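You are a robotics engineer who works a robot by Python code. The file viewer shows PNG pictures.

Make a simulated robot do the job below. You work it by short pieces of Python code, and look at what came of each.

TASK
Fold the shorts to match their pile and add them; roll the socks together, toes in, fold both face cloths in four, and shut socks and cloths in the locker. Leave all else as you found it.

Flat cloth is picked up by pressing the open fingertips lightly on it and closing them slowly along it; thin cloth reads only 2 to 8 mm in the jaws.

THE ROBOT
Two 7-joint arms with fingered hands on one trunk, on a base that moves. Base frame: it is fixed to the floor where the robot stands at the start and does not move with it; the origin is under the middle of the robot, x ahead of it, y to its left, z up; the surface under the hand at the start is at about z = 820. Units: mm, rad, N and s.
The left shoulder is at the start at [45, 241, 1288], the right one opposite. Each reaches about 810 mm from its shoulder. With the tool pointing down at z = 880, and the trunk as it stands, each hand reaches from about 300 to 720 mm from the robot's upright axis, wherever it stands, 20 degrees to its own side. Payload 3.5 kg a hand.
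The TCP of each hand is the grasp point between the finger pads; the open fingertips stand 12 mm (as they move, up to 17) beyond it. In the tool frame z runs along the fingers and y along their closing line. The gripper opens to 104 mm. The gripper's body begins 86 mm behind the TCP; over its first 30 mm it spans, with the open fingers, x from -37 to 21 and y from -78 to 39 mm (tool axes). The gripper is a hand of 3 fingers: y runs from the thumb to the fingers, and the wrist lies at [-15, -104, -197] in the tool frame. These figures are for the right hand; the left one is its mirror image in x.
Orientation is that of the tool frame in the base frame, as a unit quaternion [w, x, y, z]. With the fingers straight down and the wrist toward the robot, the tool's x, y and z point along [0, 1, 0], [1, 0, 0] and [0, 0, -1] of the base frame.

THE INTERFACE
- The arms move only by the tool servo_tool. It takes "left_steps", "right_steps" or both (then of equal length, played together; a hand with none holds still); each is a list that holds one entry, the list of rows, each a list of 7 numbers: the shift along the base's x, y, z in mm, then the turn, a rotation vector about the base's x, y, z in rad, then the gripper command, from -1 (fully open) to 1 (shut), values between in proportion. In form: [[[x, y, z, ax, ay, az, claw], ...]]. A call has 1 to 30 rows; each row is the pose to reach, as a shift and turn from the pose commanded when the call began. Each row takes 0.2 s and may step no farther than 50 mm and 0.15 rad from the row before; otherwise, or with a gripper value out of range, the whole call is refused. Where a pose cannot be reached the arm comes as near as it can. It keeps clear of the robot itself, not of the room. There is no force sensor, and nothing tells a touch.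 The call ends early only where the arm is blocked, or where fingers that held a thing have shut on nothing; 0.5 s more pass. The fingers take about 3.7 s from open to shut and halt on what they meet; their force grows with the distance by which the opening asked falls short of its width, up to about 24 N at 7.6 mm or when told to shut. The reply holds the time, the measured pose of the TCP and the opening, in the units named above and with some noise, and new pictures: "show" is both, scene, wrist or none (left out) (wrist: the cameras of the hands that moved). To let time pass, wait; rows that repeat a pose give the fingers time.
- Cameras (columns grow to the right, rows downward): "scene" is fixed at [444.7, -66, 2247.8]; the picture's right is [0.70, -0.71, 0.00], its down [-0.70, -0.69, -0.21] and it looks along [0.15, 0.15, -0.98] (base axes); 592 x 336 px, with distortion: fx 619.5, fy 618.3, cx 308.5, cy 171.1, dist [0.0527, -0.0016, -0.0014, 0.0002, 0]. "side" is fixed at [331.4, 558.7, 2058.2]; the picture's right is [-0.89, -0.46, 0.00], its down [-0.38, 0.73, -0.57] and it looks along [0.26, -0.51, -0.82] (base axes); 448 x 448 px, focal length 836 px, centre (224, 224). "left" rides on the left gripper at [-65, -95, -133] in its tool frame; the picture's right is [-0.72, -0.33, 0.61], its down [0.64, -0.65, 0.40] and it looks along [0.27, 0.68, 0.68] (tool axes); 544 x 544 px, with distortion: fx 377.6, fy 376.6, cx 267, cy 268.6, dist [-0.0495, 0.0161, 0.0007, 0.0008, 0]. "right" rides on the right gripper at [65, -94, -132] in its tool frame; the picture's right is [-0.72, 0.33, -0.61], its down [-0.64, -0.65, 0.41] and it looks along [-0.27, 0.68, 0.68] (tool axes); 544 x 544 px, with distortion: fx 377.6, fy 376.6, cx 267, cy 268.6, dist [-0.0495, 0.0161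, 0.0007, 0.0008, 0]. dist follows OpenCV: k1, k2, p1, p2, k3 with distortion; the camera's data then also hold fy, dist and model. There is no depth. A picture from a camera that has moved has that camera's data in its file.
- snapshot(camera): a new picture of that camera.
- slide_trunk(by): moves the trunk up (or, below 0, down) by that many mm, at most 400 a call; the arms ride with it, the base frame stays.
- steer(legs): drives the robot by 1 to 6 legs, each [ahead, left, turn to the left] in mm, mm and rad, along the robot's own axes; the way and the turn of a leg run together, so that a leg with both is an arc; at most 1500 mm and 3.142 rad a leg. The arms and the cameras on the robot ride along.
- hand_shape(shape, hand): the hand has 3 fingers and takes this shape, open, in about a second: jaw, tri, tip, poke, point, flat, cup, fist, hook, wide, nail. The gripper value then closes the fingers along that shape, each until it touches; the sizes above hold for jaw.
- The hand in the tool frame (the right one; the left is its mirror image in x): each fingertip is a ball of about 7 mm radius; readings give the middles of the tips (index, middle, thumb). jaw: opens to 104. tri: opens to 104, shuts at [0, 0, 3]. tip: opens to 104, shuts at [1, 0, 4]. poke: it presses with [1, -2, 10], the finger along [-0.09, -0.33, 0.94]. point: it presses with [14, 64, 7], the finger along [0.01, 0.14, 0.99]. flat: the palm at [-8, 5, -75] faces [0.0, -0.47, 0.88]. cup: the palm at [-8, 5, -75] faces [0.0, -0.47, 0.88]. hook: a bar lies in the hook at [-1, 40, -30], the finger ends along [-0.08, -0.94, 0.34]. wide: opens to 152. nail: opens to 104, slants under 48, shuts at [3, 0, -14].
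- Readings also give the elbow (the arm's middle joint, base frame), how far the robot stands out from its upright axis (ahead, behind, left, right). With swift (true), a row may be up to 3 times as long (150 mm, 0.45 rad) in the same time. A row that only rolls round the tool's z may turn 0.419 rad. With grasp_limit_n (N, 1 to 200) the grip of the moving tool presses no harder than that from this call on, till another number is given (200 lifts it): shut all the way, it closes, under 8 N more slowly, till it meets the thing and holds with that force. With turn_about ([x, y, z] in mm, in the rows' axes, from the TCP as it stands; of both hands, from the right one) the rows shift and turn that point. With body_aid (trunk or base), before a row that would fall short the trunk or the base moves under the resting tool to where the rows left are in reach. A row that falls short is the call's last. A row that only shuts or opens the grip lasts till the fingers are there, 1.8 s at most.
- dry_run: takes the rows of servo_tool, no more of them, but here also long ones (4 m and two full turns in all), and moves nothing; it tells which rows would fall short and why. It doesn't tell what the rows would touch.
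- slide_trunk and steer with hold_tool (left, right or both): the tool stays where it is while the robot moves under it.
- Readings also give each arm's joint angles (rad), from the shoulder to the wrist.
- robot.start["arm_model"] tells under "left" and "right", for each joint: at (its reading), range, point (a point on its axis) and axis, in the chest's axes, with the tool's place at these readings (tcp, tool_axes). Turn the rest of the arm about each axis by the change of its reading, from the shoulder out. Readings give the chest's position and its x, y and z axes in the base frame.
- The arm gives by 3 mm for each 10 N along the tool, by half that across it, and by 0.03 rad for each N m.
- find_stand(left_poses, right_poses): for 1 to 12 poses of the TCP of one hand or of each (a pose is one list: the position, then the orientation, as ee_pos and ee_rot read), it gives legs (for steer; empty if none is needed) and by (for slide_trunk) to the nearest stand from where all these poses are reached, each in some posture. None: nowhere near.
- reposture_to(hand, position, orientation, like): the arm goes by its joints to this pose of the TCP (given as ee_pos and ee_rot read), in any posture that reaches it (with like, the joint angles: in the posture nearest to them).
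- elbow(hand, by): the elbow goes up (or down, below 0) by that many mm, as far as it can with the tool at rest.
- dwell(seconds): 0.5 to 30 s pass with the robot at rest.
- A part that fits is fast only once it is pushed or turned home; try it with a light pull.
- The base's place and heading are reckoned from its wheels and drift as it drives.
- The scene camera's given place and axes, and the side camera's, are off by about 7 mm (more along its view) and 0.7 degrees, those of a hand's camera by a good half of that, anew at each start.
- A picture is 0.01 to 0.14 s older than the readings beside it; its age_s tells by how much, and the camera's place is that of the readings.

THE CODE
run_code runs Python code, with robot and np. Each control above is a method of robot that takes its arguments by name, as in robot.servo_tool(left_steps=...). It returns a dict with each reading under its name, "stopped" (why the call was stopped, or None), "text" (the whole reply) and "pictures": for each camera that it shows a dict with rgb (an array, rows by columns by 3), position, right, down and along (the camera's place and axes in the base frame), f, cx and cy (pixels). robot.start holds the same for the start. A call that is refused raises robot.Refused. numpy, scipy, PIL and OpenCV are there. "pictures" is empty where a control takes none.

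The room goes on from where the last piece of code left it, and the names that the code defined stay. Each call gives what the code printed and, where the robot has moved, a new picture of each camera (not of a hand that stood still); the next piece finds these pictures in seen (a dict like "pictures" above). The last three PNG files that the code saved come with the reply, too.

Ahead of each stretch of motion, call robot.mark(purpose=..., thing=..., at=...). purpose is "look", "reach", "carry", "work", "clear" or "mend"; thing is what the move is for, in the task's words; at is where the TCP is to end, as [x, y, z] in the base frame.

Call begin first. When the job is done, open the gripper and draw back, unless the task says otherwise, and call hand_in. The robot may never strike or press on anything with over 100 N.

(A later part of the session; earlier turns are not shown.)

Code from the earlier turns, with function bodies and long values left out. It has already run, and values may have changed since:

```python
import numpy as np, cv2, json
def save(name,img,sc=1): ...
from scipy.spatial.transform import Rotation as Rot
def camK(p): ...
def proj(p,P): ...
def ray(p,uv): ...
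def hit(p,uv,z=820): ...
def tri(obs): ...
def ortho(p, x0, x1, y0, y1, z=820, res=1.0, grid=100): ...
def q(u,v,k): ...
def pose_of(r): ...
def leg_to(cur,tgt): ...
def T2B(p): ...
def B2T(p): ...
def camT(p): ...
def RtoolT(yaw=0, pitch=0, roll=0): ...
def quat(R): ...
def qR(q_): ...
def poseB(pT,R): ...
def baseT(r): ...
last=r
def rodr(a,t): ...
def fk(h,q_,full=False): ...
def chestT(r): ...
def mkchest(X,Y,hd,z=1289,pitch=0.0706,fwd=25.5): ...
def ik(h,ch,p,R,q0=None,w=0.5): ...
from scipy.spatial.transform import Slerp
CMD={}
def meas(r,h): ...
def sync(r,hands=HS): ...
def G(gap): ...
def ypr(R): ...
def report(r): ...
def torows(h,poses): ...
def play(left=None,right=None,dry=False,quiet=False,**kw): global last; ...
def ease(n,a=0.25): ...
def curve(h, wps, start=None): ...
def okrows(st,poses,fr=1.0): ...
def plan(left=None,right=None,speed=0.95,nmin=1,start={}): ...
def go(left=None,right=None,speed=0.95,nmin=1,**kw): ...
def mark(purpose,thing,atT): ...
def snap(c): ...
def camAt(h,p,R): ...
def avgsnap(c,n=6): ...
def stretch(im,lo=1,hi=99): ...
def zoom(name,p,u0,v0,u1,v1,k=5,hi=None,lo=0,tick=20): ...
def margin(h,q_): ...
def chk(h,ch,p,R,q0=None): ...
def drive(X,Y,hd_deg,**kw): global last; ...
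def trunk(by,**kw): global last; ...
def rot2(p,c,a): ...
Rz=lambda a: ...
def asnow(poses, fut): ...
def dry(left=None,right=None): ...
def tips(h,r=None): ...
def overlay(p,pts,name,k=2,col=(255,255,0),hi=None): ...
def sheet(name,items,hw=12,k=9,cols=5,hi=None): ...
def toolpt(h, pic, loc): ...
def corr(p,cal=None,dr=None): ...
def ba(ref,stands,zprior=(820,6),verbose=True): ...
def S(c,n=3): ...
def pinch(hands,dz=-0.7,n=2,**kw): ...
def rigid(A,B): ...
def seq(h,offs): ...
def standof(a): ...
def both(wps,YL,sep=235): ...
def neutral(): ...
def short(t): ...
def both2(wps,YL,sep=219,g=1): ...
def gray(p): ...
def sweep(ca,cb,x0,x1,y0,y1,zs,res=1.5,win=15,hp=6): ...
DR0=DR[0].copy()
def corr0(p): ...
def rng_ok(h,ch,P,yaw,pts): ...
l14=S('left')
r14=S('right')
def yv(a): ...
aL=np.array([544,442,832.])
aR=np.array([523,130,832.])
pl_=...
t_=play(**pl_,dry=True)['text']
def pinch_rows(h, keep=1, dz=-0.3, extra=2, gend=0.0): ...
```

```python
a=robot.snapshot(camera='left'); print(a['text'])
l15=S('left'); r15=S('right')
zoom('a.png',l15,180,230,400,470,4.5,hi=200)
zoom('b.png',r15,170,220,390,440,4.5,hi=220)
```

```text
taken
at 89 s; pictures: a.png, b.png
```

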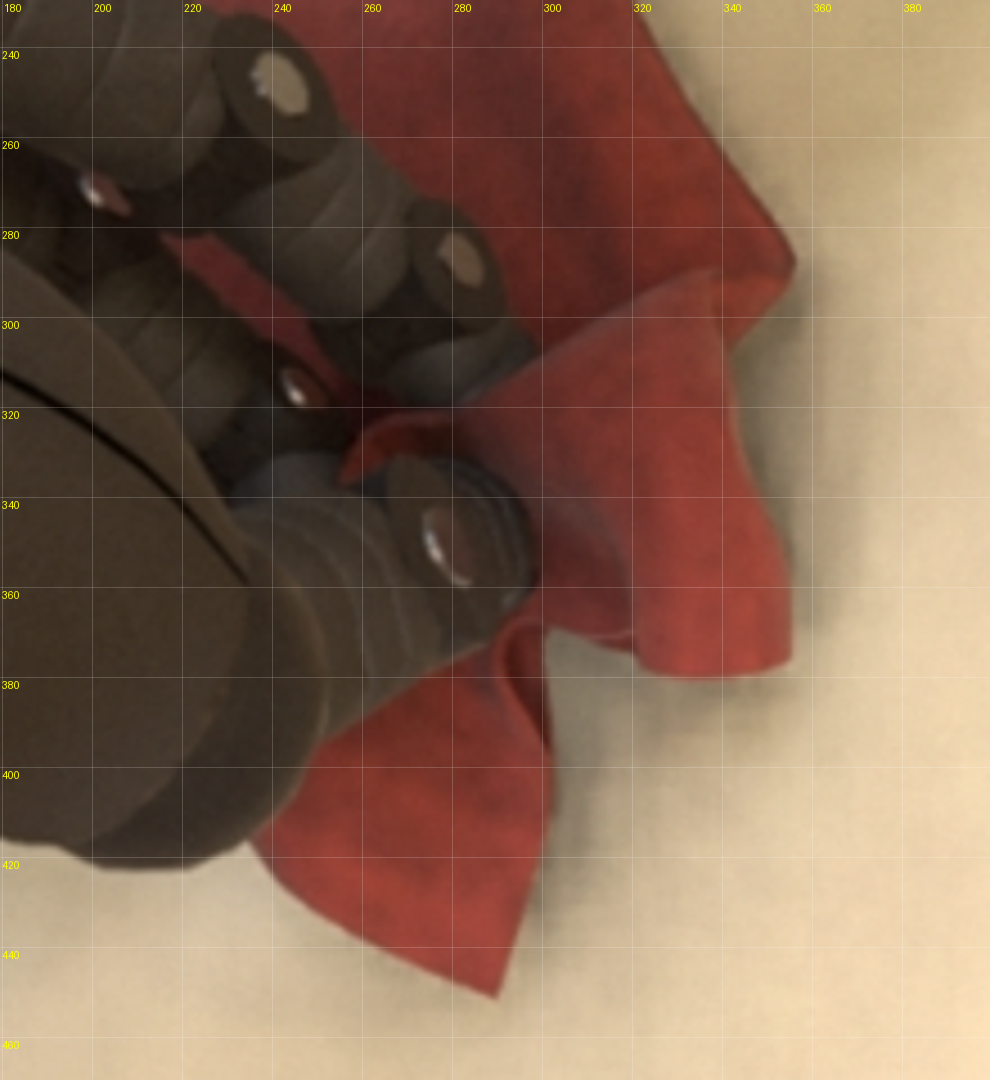

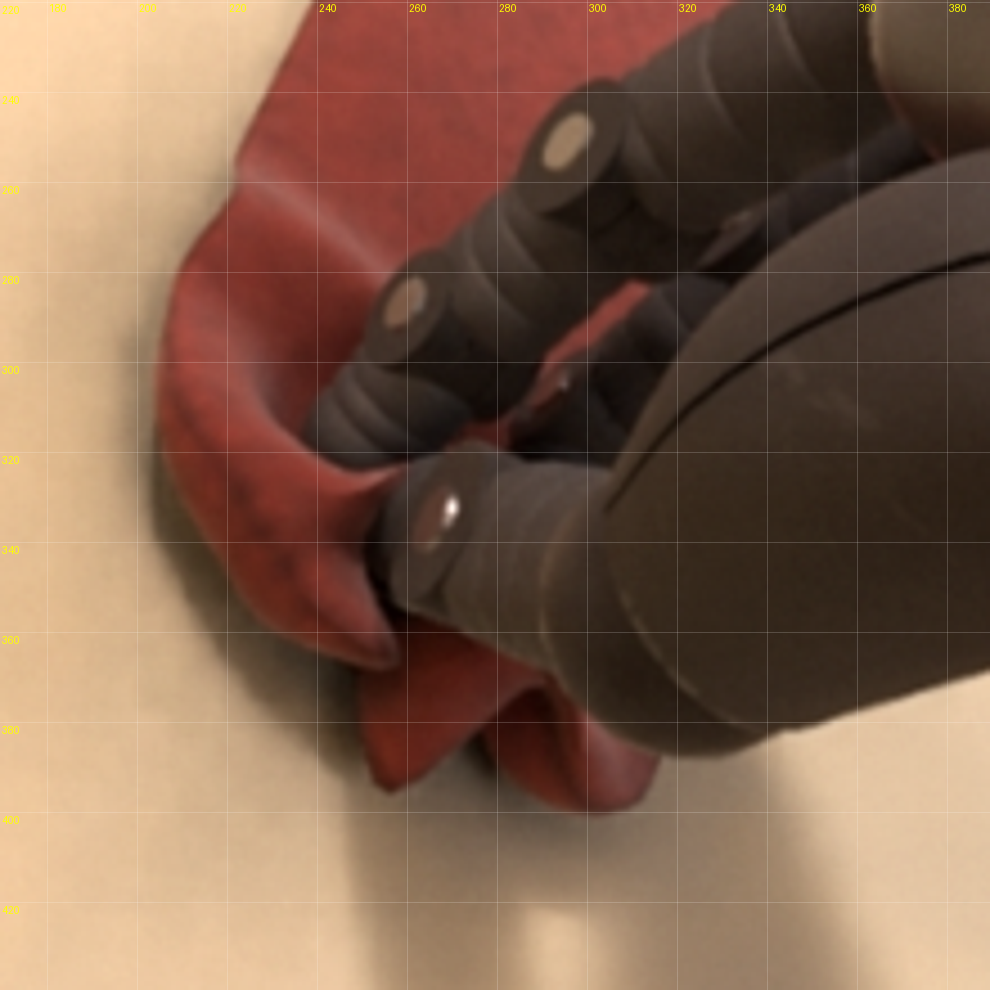

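```python
thAB,tAB=rigid([[565,488,0],[495,453,0],[566,112,0],[655,292,0]],[[592,35,0],[517,7,0],[557,-340,0],[661,-163,0]])
def AB(p): return np.r_[Rz(thAB)[:2,:2]@np.array(p[:2])+tAB,p[2]]
print(np.degrees(thAB))
bL=AB(CMD['left'][0]); bR=AB(CMD['right'][0]); print(bL,bR,AB([500,105,0]))
yL,yR=-64+np.degrees(thAB),60+np.degrees(thAB)
mark('carry','socks',bR)
go(left=[(CMD['left'][0]+[0,-2,30],),(CMD['left'][0]+[0,-30,90],)],right=[(CMD['right'][0]+[0,-2,30],),(CMD['right'][0]+[0,-30,90],)],speed=0.7)
print(last['left_fingertips'],last['right_fingertips'])
```

```text
-5.147601565572473
[570.86052818 -22.71021557 831.7       ] [ 525.51154152 -303.18253052  831.7       ] [ 491.03516566 -339.26438309    0.        ]
L [551.5 397.7 921.5] ypr [-64.    0.2   0.1] err [ 0.4  0.3 -0.2] gap 3.9 q [ 1.44  1.41 -1.47  1.59  2.12 -1.07 -1.16] elb [ 244.  514. 1167.]
R [531.  114.1 922.2] ypr [59.9 -0.2  0.2] err [-0.1  0.1  0.5] gap 0.8 q [ 1.37  0.12 -1.43  1.74  0.91 -1.17  0.6 ] elb [ 472. -261. 1088.]
t 90.0 base [108.263 -21.088   0.02 ] chest [ 159.7  -20.9 1187.7]
[[-5.7, 11.6, 4.2], [11.7, 6.4, 2.1], [-0.8, 0.3, -1.2]] [[8.8, 5.5, 2.9], [-11.6, 7.6, 3.7], [-1.5, 0.8, 0.1]]
at 90 s; pictures: scene, right, left, side
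```

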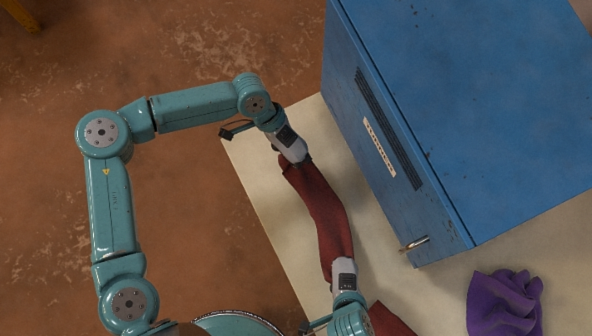

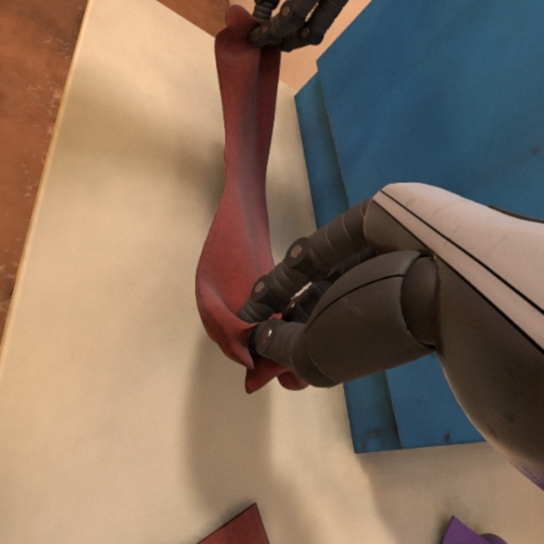

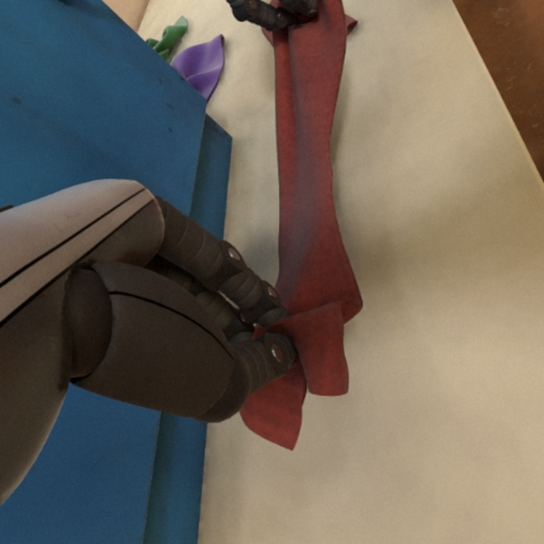

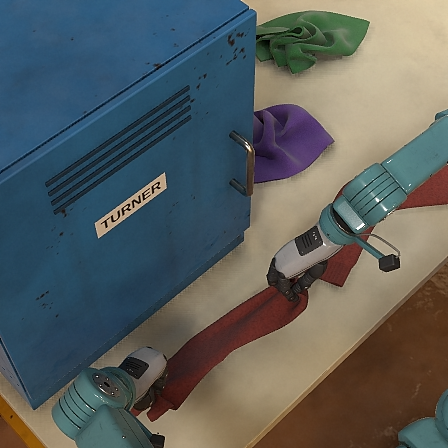

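```python
sd2=S('side'); sc2=S('scene'); l16=S('left'); r16=S('right')
save('a.png',np.vstack([ortho(corr(sd2),430,720,0,560,z=835,res=0.6,grid=50),ortho(corr(sc2),430,720,0,560,z=835,res=0.6,grid=50)]))
save('b.png',np.vstack([ortho(corr(l16),430,720,0,560,z=835,res=0.6,grid=50),ortho(corr(r16),430,720,0,560,z=835,res=0.6,grid=50)]))
```

```text
at 91 s; pictures: a.png, b.png
```

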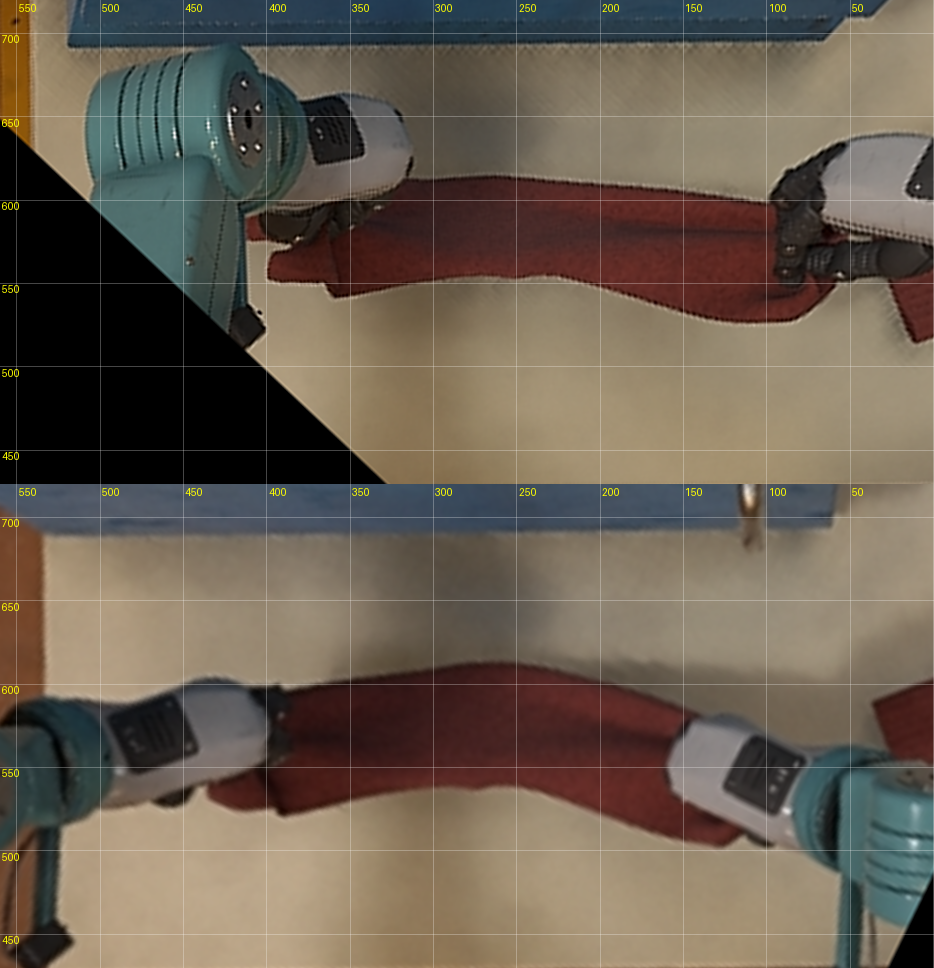

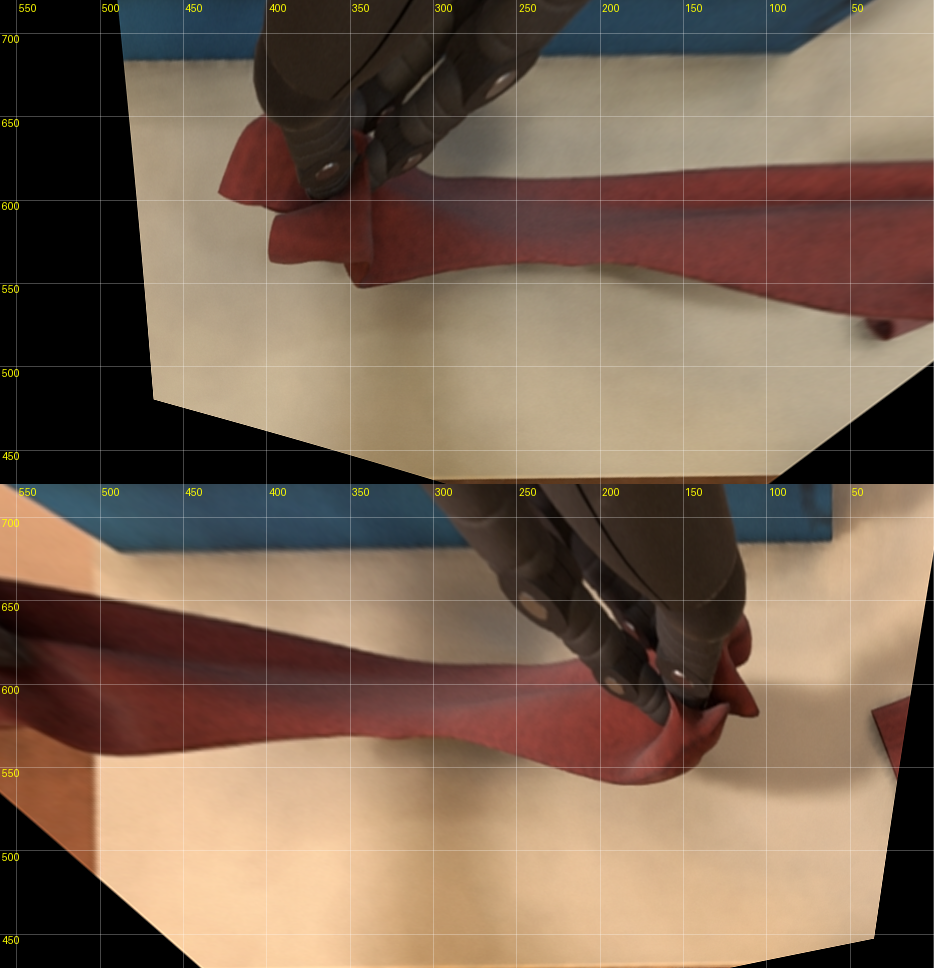

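```python
pl_=plan(left=[([552,180,945],RtoolT(-60)),([575,20,940],RtoolT(-57)),([604,-23,915],RtoolT(-58)),([590,-23,875],RtoolT(-64)),([571,-23,839],RtoolT(-69))],
         right=[([527,-103,945],RtoolT(58)),([545,-262,940],RtoolT(57)),([575,-303,915],RtoolT(56)),([550,-303,875],RtoolT(55)),([525,-303,839],RtoolT(55))],speed=0.7)
print([round(float(np.linalg.norm(a[0]-b_[0]))) for a,b_ in zip(pl_['left'],pl_['right'])])
t_=play(**pl_,dry=True)['text']
if 'every row' in t_:
    play(**pl_)
    sd3=S('side'); l17=S('left'); r17=S('right')
    save('a.png',np.vstack([ortho(corr(l17),430,720,-450,100,z=828,res=0.6,grid=50),ortho(corr(r17),430,720,-450,100,z=828,res=0.6,grid=50)]))
```

```text
[284, 284, 285, 285, 285, 285, 286, 286, 286, 287, 287, 288, 288, 289, 288, 288, 286, 282, 283, 283, 283, 284, 284]
23 every row is in reach
left fingertips at the last pose, as now bent (base frame): [[525.0, -221.0, 835.0], [543.0, -216.0, 837.0], [530.0, -210.0, 839.0]]
right fingertips at the last pose, as now bent (base frame): [[395.0, -449.0, 836.0], [408.0, -464.0, 835.0], [397.0, -460.0, 839.0]]
L [570.3 -22.7 839.4] ypr [-68.9   0.3  -0. ] err [-0.7  0.3  0.4] gap 3.5 q [ 1.41  0.46 -1.67  1.71  1.19 -0.74  0.11] elb [ 441.  333. 1097.]
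R [ 525.  -302.9  839. ] ypr [55.1 -0.1  0.1] err [-0.   0.1  0. ] gap 0.8 q [ 1.05  1.37 -1.36  2.03  1.5  -0.63 -0.4 ] elb [ 265. -549. 1135.]
t 96.3 base [108.263 -21.088   0.02 ] chest [ 159.6  -21.  1187.5]
at 96 s; pictures: scene, right, left, side, a.png
```

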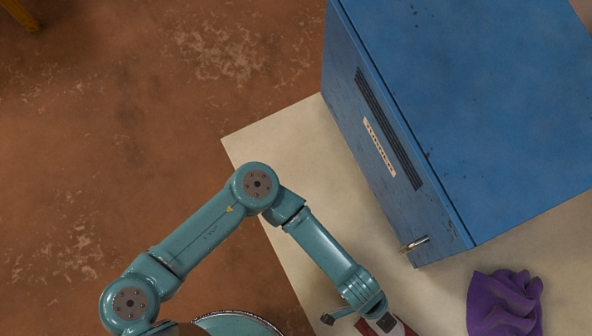

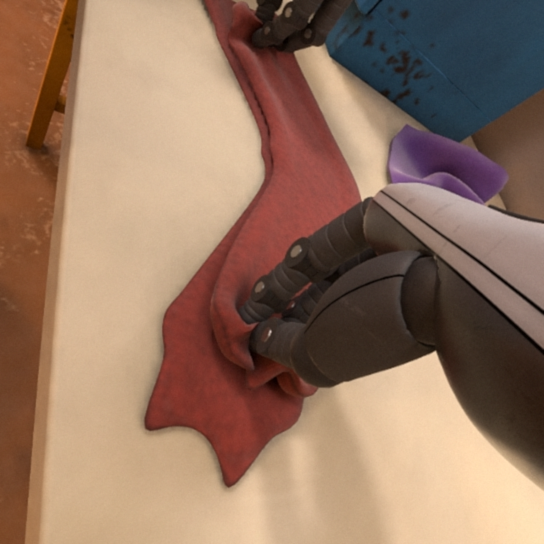

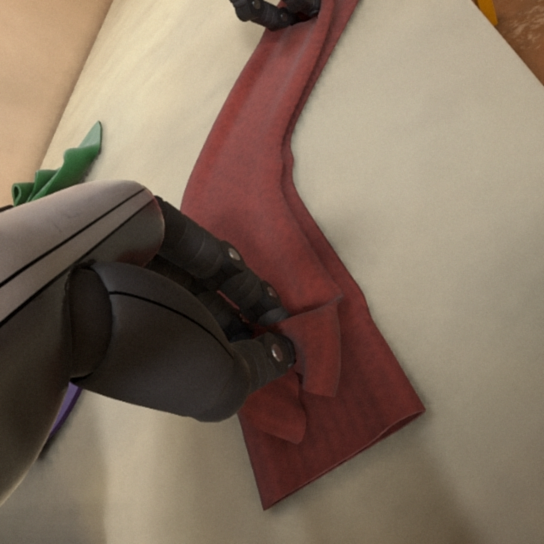

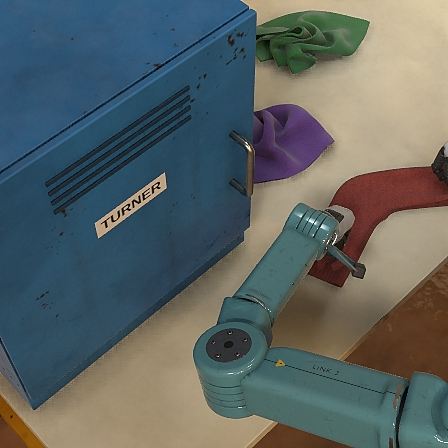

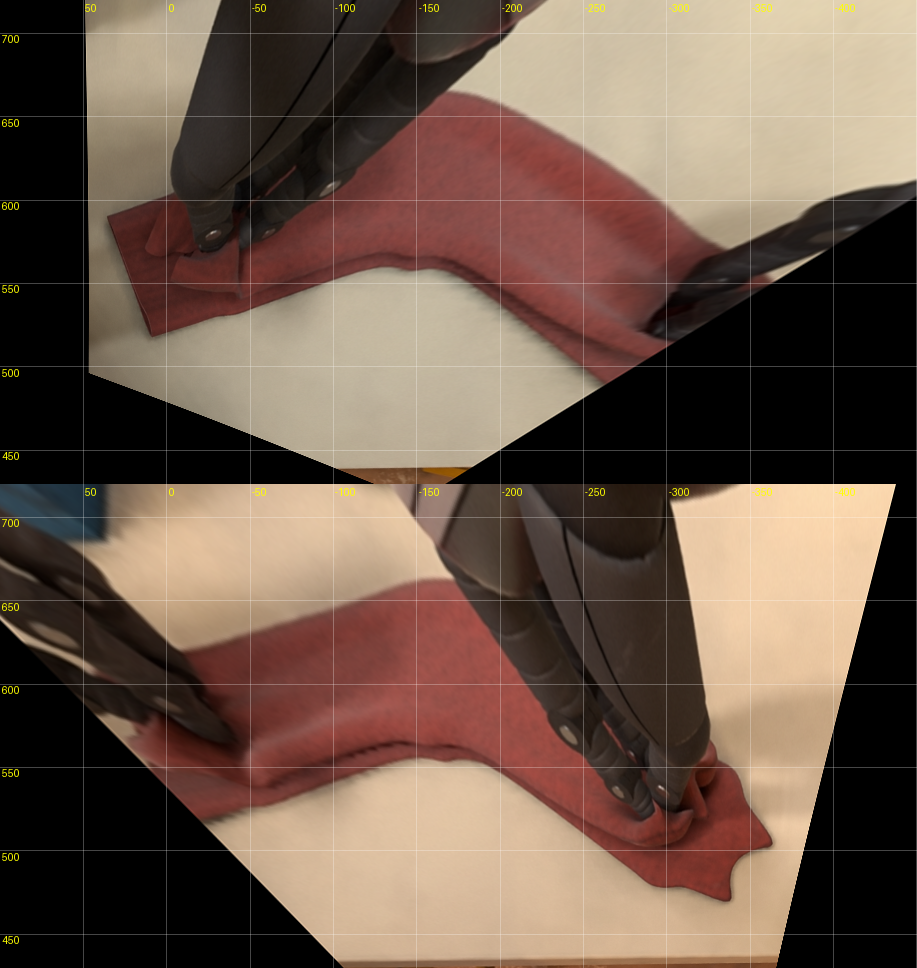

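```python
def open_rows(h,gap1,keep=1,dz=0,extra=1):
    p,R,g=CMD[h]; gap0=52*(1-g); d=R[:,1].copy(); d[2]=0; d/=np.linalg.norm(d)
    n=int(np.ceil((gap1-gap0)/5.2)); rows=[]
    for i in range(1,n+1):
        gap=gap0+(gap1-gap0)*i/n
        rows.append((p-keep*d*(gap-gap0)/2+[0,0,dz*i/n],R,G(gap)))
    return rows+[rows[-1]]*(extra-1)
mark('clear','socks',[514,-320,842])
play(left=open_rows('left',42,dz=2),right=open_rows('right',42,dz=2))
l18=S('left'); r18=S('right')
```

```text
L [562.6  -3.2 841.1] ypr [-68.9   0.3  -0. ] err [-0.9  0.1  0.1] gap 41.0 q [ 1.43  0.52 -1.7   1.78  1.2  -0.72  0.11] elb [ 434.  352. 1103.]
R [ 513.1 -320.5  840.4] ypr [55.1 -0.1  0.1] err [ 0.2 -0.3 -0.6] gap 42.1 q [ 1.03  1.43 -1.36  2.04  1.57 -0.6  -0.48] elb [ 249. -555. 1145.]
t 98.5 base [108.263 -21.088   0.02 ] chest [ 159.8  -21.1 1187.4]
at 99 s; pictures: scene, right, left, side
```

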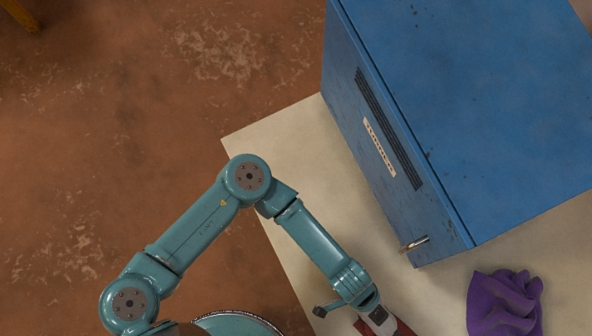

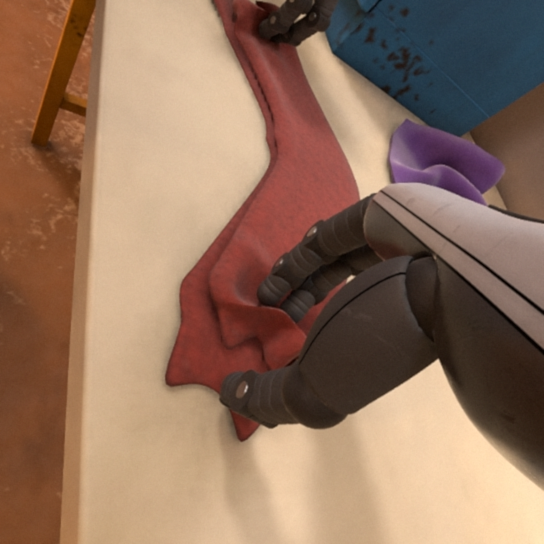

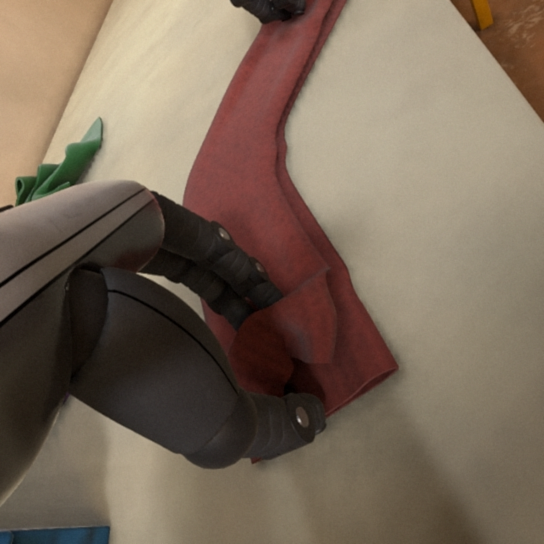

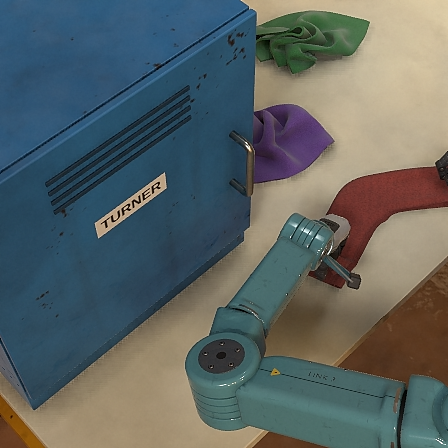

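```python
p,R,g=CMD['right']; d=yv(55)
p0=np.array([513,-320.,833.3])+d*0
dn=[(p+[0,0,-4],R,g),(p0,R,g)]
save_cmd=CMD['right']; CMD['right']=[p0,R,g]; pr_=pinch_rows('right',gend=5,extra=2); CMD['right']=save_cmd
lp=plan(left=[([558,5,875],RtoolT(-68)),([470,10,915],RtoolT(-62,8))],nmin=10)['left']
mark('work','socks',pr_[-1][0])
play(left=lp,right=dn+pr_)
print(last['right_fingertips'])
l19=S('left'); r19=S('right')
zoom('a.png',r19,150,220,390,460,4,hi=220)
```

```text
L [469.   11.  915.4] ypr [-61.8   8.2   0.1] err [-1.   1.   0.4] gap 41.3 q [ 1.38  0.76 -1.59  2.36  0.77 -0.89  0.66] elb [ 395.  413. 1107.]
R [ 522.2 -305.5  834.3] ypr [55.1  0.1  0.1] err [-0.4  0.8  1.3] gap 4.7 q [ 1.03  1.37 -1.35  2.02  1.5  -0.61 -0.41] elb [ 262. -549. 1135.]
t 101.2 base [108.263 -21.088   0.02 ] chest [ 159.3  -20.9 1187.8]
[[4.9, 7.2, 4.1], [-11.1, 8.5, 3.8], [-0.2, -6.0, 1.2]]
at 101 s; pictures: scene, right, left, side, a.png
```

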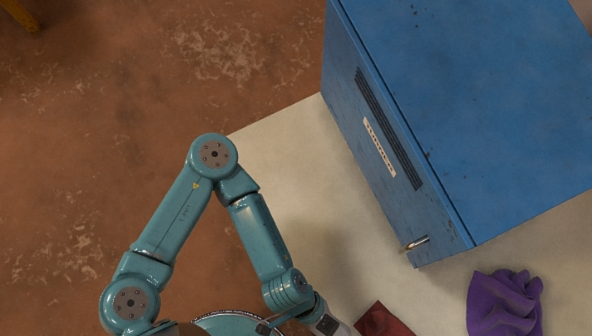

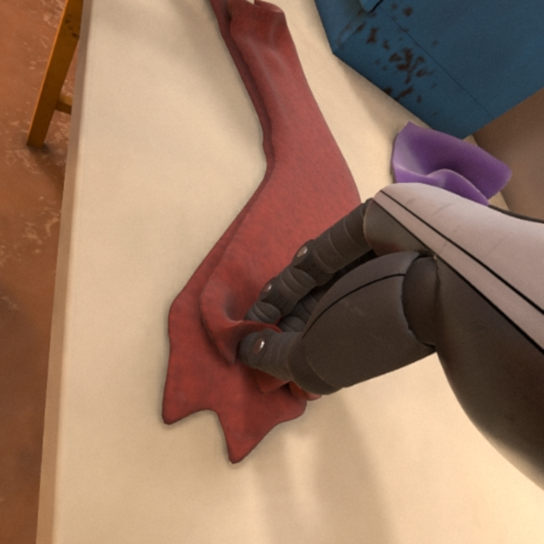

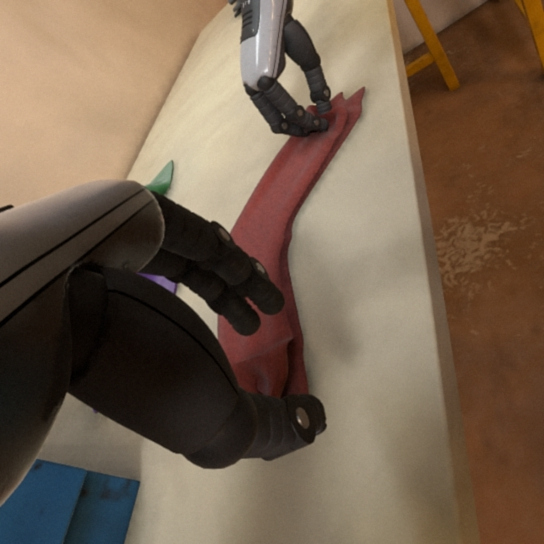

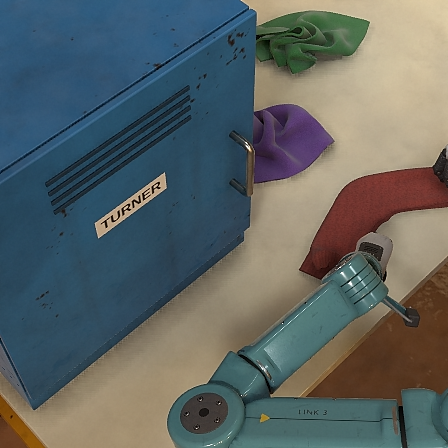

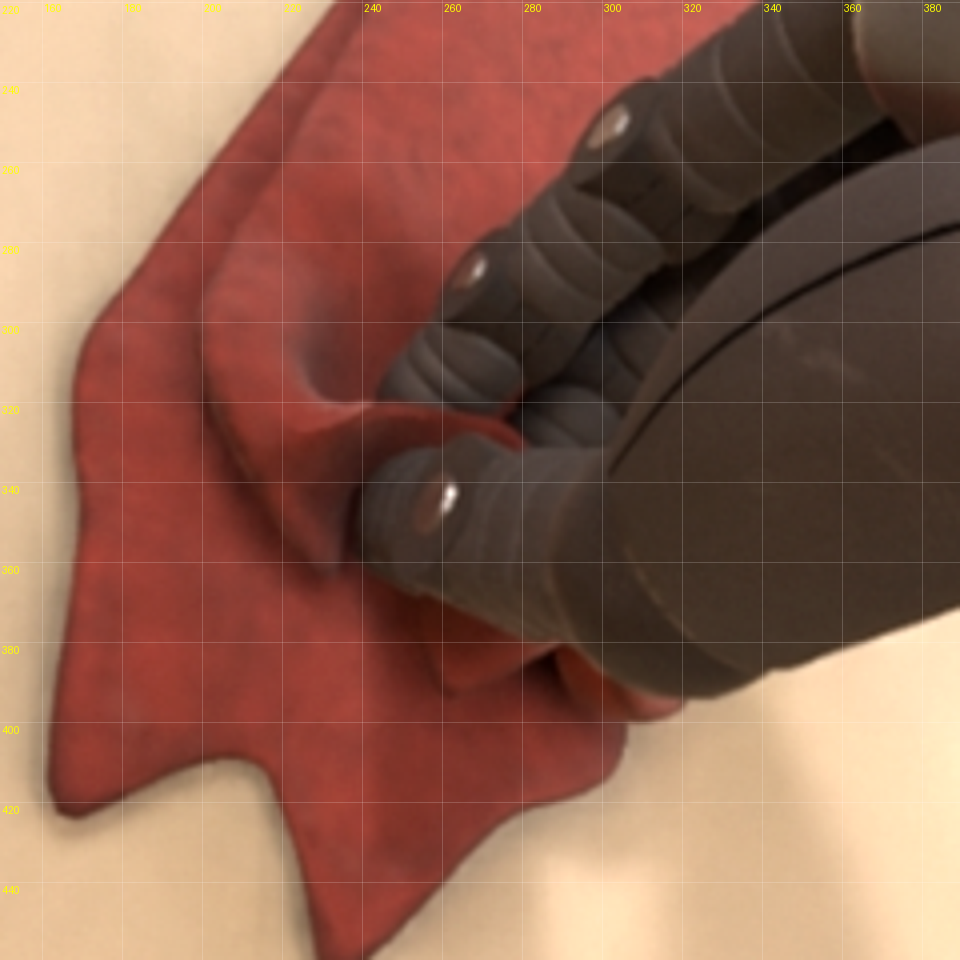

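```python
cr=corr(r19); notch=hit(cr,(210,408),823); print('notch',notch,hit(cr,(163,422),823),hit(cr,(233,462),823))
d=yv(55); nrm=yv(145)
lat=np.dot(CMD['right'][0]-notch,nrm); print('lateral',lat)
p0=notch+d*(7+29)+nrm*lat*0.5; p0[2]=832.2; R=RtoolT(55,3.5); print(p0)
p,R0,g=CMD['right']
rows=[(p+(p0-p)*f*[1,1,0]+[0,0,dz],Slerp([0,1],Rot.from_matrix([R0,R]))(f).as_matrix(),G(gp)) for f,dz,gp in[(0,2,10),(0.1,4,15),(0.2,6,21),(0.4,8,26),(0.6,8,32),(0.8,8,38),(1,7,44),(1,4,44)]]+[(p0,R,G(44))]*2
mark('mend','socks',p0)
play(right=rows); print(last['right_fingertips'])
r20=S('right'); zoom('a.png',r20,150,220,390,460,4,hi=220)
```

```text
notch [ 496.51219862 -334.59396233  823.        ] [ 474.94543513 -338.55728285  823.        ] [ 505.53567099 -357.03606328  823.        ]
lateral -5.135263295407983
[ 519.26423105 -306.57722175  832.2       ]
L [469.2  11.  915.5] ypr [-61.8   8.2   0.1] err [-0.8  1.   0.5] gap 41.3 q [ 1.38  0.76 -1.59  2.36  0.78 -0.89  0.66] elb [ 395.  412. 1107.]
R [ 519.4 -306.6  834.3] ypr [55.   3.5  0.2] err [ 0.1 -0.   2.1] gap 43.3 q [ 0.99  1.4  -1.35  2.02  1.59 -0.52 -0.52] elb [ 253. -552. 1139.]
t 103.4 base [108.263 -21.088   0.02 ] chest [ 159.1  -20.8 1187.9]
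[[5.8, 28.5, 3.4], [-12.1, 28.6, 4.6], [0.3, -29.9, 2.9]]
at 103 s; pictures: scene, right, side, a.png
```

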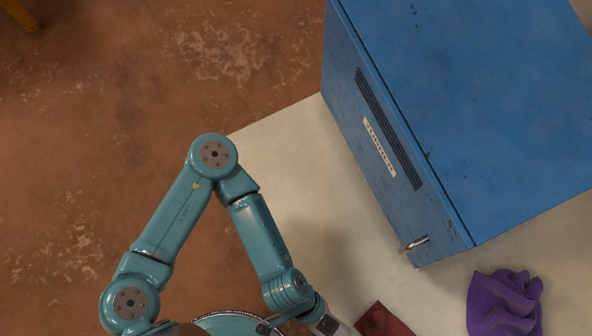

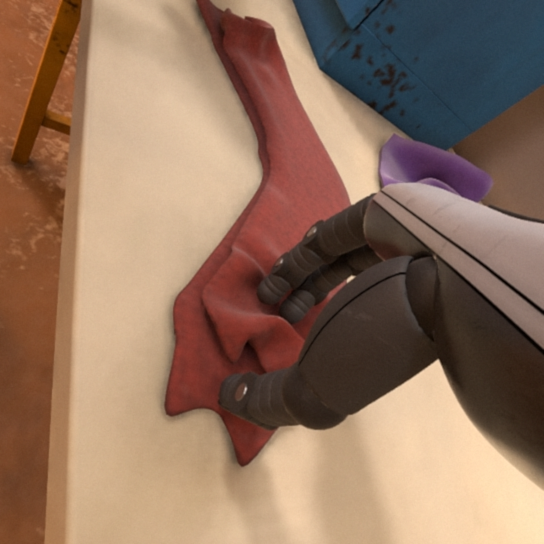

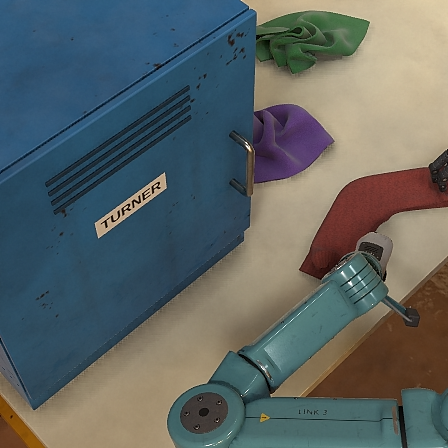

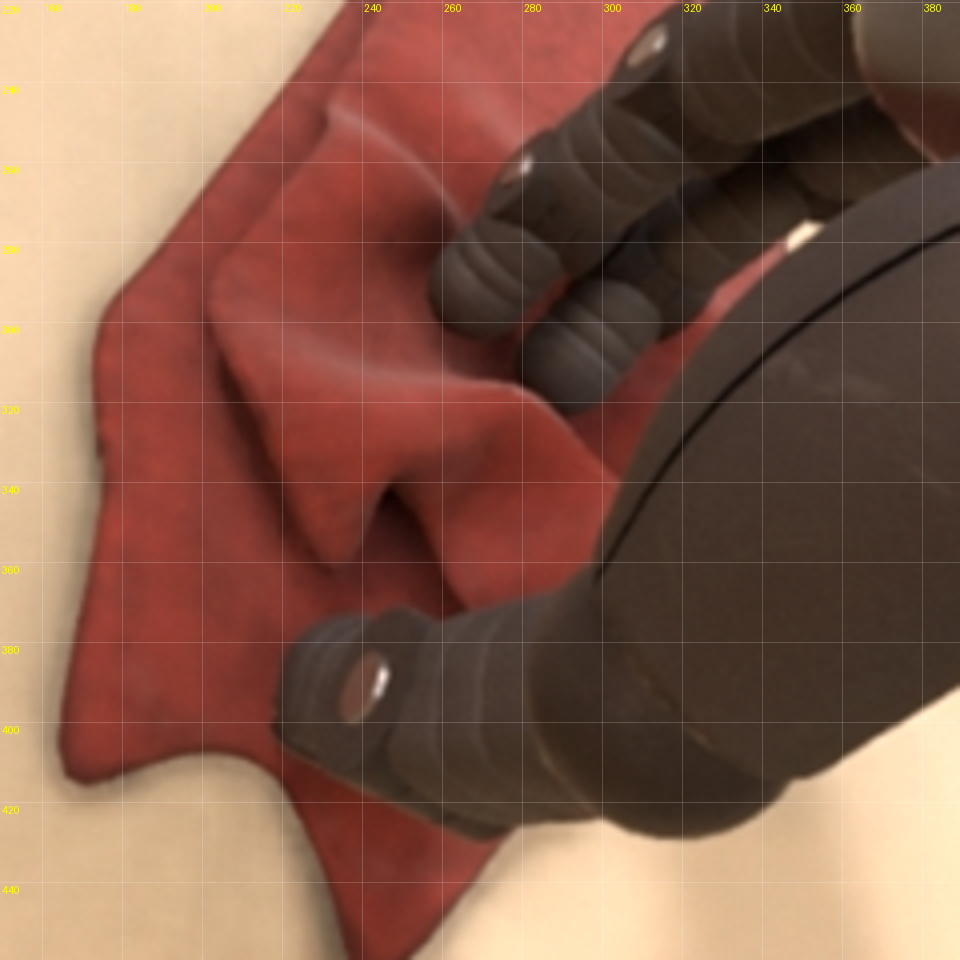

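```python
mark('work','socks',p0+d*17)
play(right=pinch_rows('right',gend=5,dz=-1.0,extra=2)); print(last['right_fingertips'])
r21=S('right'); zoom('a.png',r21,150,220,390,460,4,hi=220)
l21=S('left'); zoom('b.png',l21,240,40,400,200,6,hi=200)
```

```text
L [469.2  10.9 915.4] ypr [-61.8   8.2   0.1] err [-0.8  0.9  0.4] gap 41.3 q [ 1.38  0.76 -1.59  2.36  0.78 -0.89  0.66] elb [ 395.  412. 1107.]
R [ 529.5 -292.2  833.2] ypr [55.   3.6  0.2] err [0.2 0.  2. ] gap 10.1 q [ 1.    1.35 -1.35  2.01  1.52 -0.54 -0.44] elb [ 265. -548. 1129.]
t 105.7 base [108.263 -21.088   0.02 ] chest [ 159.3  -20.9 1187.8]
[[5.0, 11.4, 2.3], [-10.9, 10.3, 3.2], [1.3, -3.8, 0.6]]
at 106 s; pictures: scene, right, side, a.png, b.png
```

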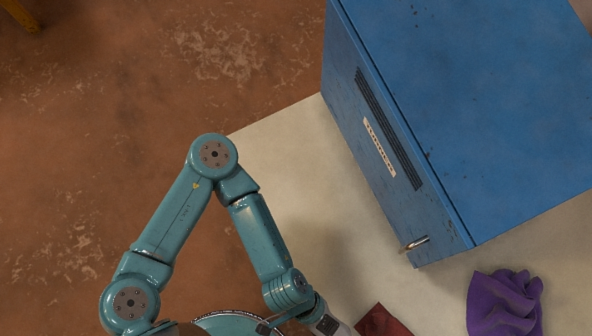

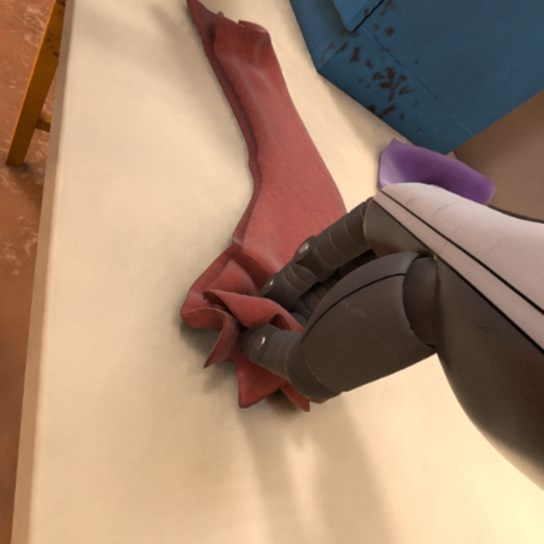

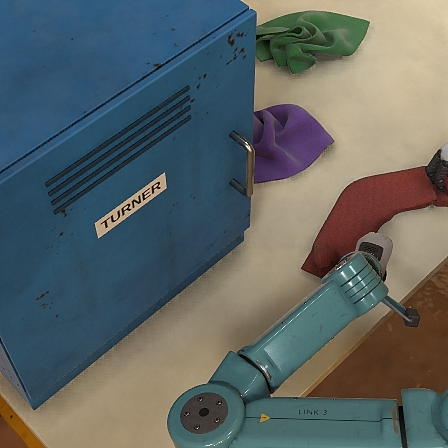

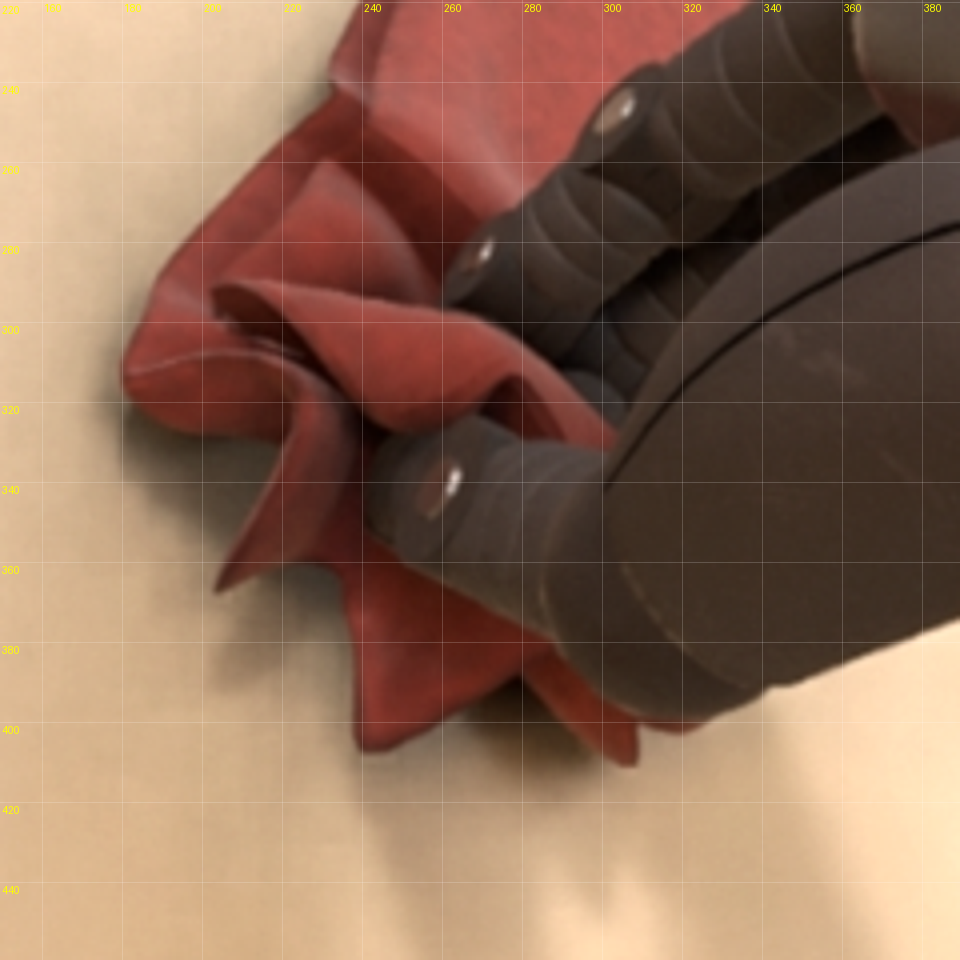

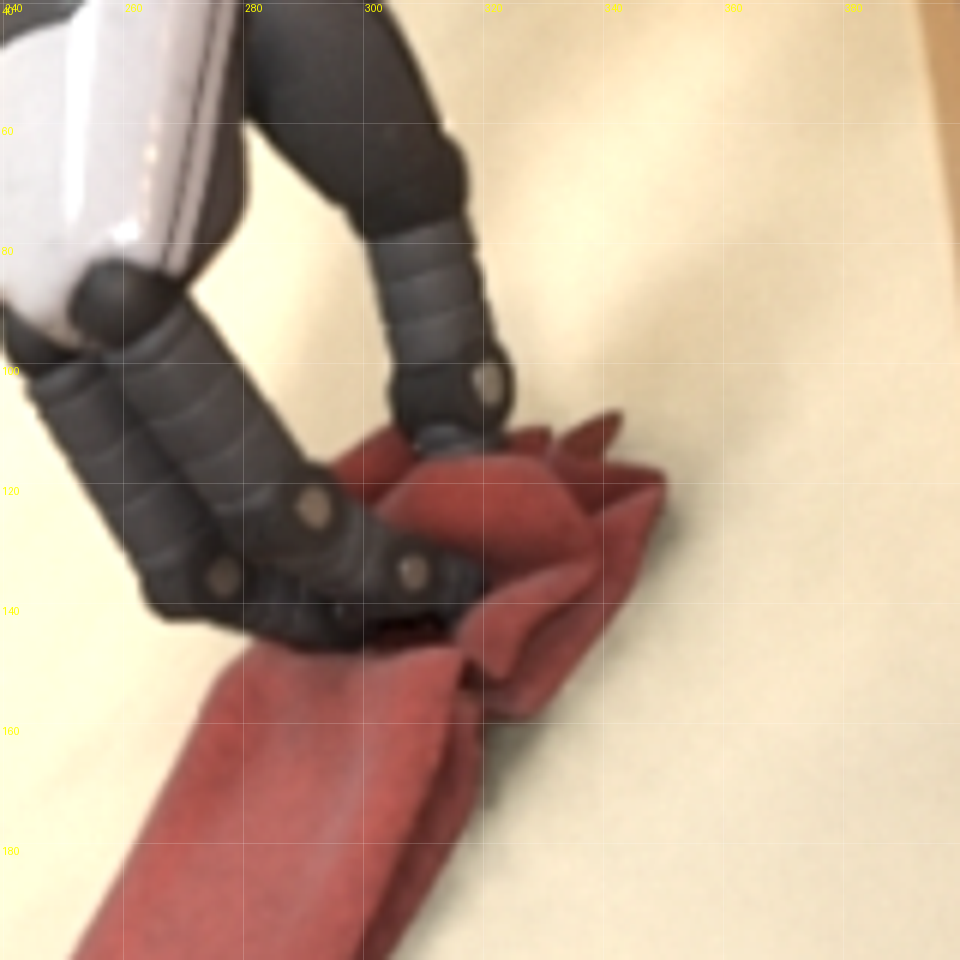

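```python
cl,cr=corr(l21),corr(r21); p,R=meas(last,'right')
for nm,a,b_ in[('DIP',(308,135),(268,283)),('PIP',(291.5,124),(303,247)),('thumbIP',(321,103.5),(260,341))]:
    X,e=tri([(cl,a),(cr,b_)]); print(nm,np.round(R.T@(X-p),1),e)
c,v=ray(cl,(258,88)); 
for k in(330,350,370): print('MCP ray',np.round(R.T@(c+v*k-p)))
for px in[(181,313),(203,367),(240,406),(308,410)]: print(px,np.round(hit(cr,px,826)),np.round(hit(cr,px,836)))
```

```text
DIP [13.8 20.9 -8.7] [0.4, 0.4]
PIP [ 16.5  29.8 -32.7] [0.1, 0.1]
thumbIP [ 10.1 -15.9 -17.5] [0.3, 0.3]
MCP ray [ 66.  61. -97.]
MCP ray [ 49.  52. -92.]
MCP ray [ 32.  42. -87.]
(181, 313) [ 490. -281.  826.] [ 484. -285.  836.]
(203, 367) [ 499. -305.  826.] [ 492. -307.  836.]
(240, 406) [ 515. -322.  826.] [ 508. -323.  836.]
(308, 410) [ 557. -326.  826.] [ 546. -327.  836.]
at 106 s; pictures: none, as the robot has not moved
```

```python
def TF(O,yaw,T,F,gap=None):
    # pose of the right hand from the thumb's and fingers' tip centres in the rolling plane (s,z)
    T=np.array(T,float);F=np.array(F,float); m=(T+F)/2; v=F-T
    pt=np.degrees(np.arctan2(v[1],v[0])); R=RtoolT(yaw,pt)
    p=np.array([O[0],O[1],0])+yv(yaw)*m[0]+[0,0,m[1]]-3.5*R[:,2]
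    return (p,R,G(max(np.linalg.norm(v)-14.5,0) if gap is None else gap))
def SZ(O,yaw,s_,z,pt,gap): return (np.array([O[0],O[1],0])+yv(yaw)*s_+[0,0,z],RtoolT(yaw,pt),G(gap))
def grip_limited(h,wps,speed=0.9):
    f,L=curve(h,wps); n=max(2,int(L))
    while True:
        rows=[f(x) for x in ease(n,0.15)]; gs=[CMD[h][2]]+[r_[2] for r_ in rows]
        if okrows(CMD[h],rows,speed) and np.max(np.abs(np.diff(gs)))*52<7: return rows
        n+=1
O=CMD['right'][0].copy()
w=[SZ(O,55,4,842,-10,3),SZ(O,55,20,856,-40,3),SZ(O,55,45,859,-78,3)]
rows=plan(right=w)['right']
t_=play(right=rows,dry=True)['text']
def look2(tag=''):
    l=S('left'); r_=S('right'); return l,r_
if 'every row' in t_:
    play(right=rows); l22,r22=look2()
    zoom('a.png',r22,130,220,390,480,4,hi=220); zoom('b.png',l22,220,40,400,220,6,hi=200)
```

```text
13 every row is in reach
right fingertips at the last pose, as now bent (base frame): [[436.0, -421.0, 848.0], [445.0, -434.0, 849.0], [437.0, -423.0, 863.0]]
L [469.3  10.7 915.4] ypr [-61.8   8.2   0.1] err [-0.7  0.7  0.4] gap 41.3 q [ 1.38  0.76 -1.59  2.36  0.78 -0.9   0.66] elb [ 395.  412. 1107.]
R [ 555.2 -255.2  860.4] ypr [ 55.  -77.9  -0.2] err [0.1 0.2 1.4] gap 1.2 q [ 1.5   0.24 -1.86  1.04  1.48 -1.88 -0.1 ] elb [ 477. -299. 1112.]
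t 108.9 base [108.296 -21.183   0.02 ] chest [ 159.6  -21.1 1187.5]
at 109 s; pictures: scene, right, side, a.png, b.png
```

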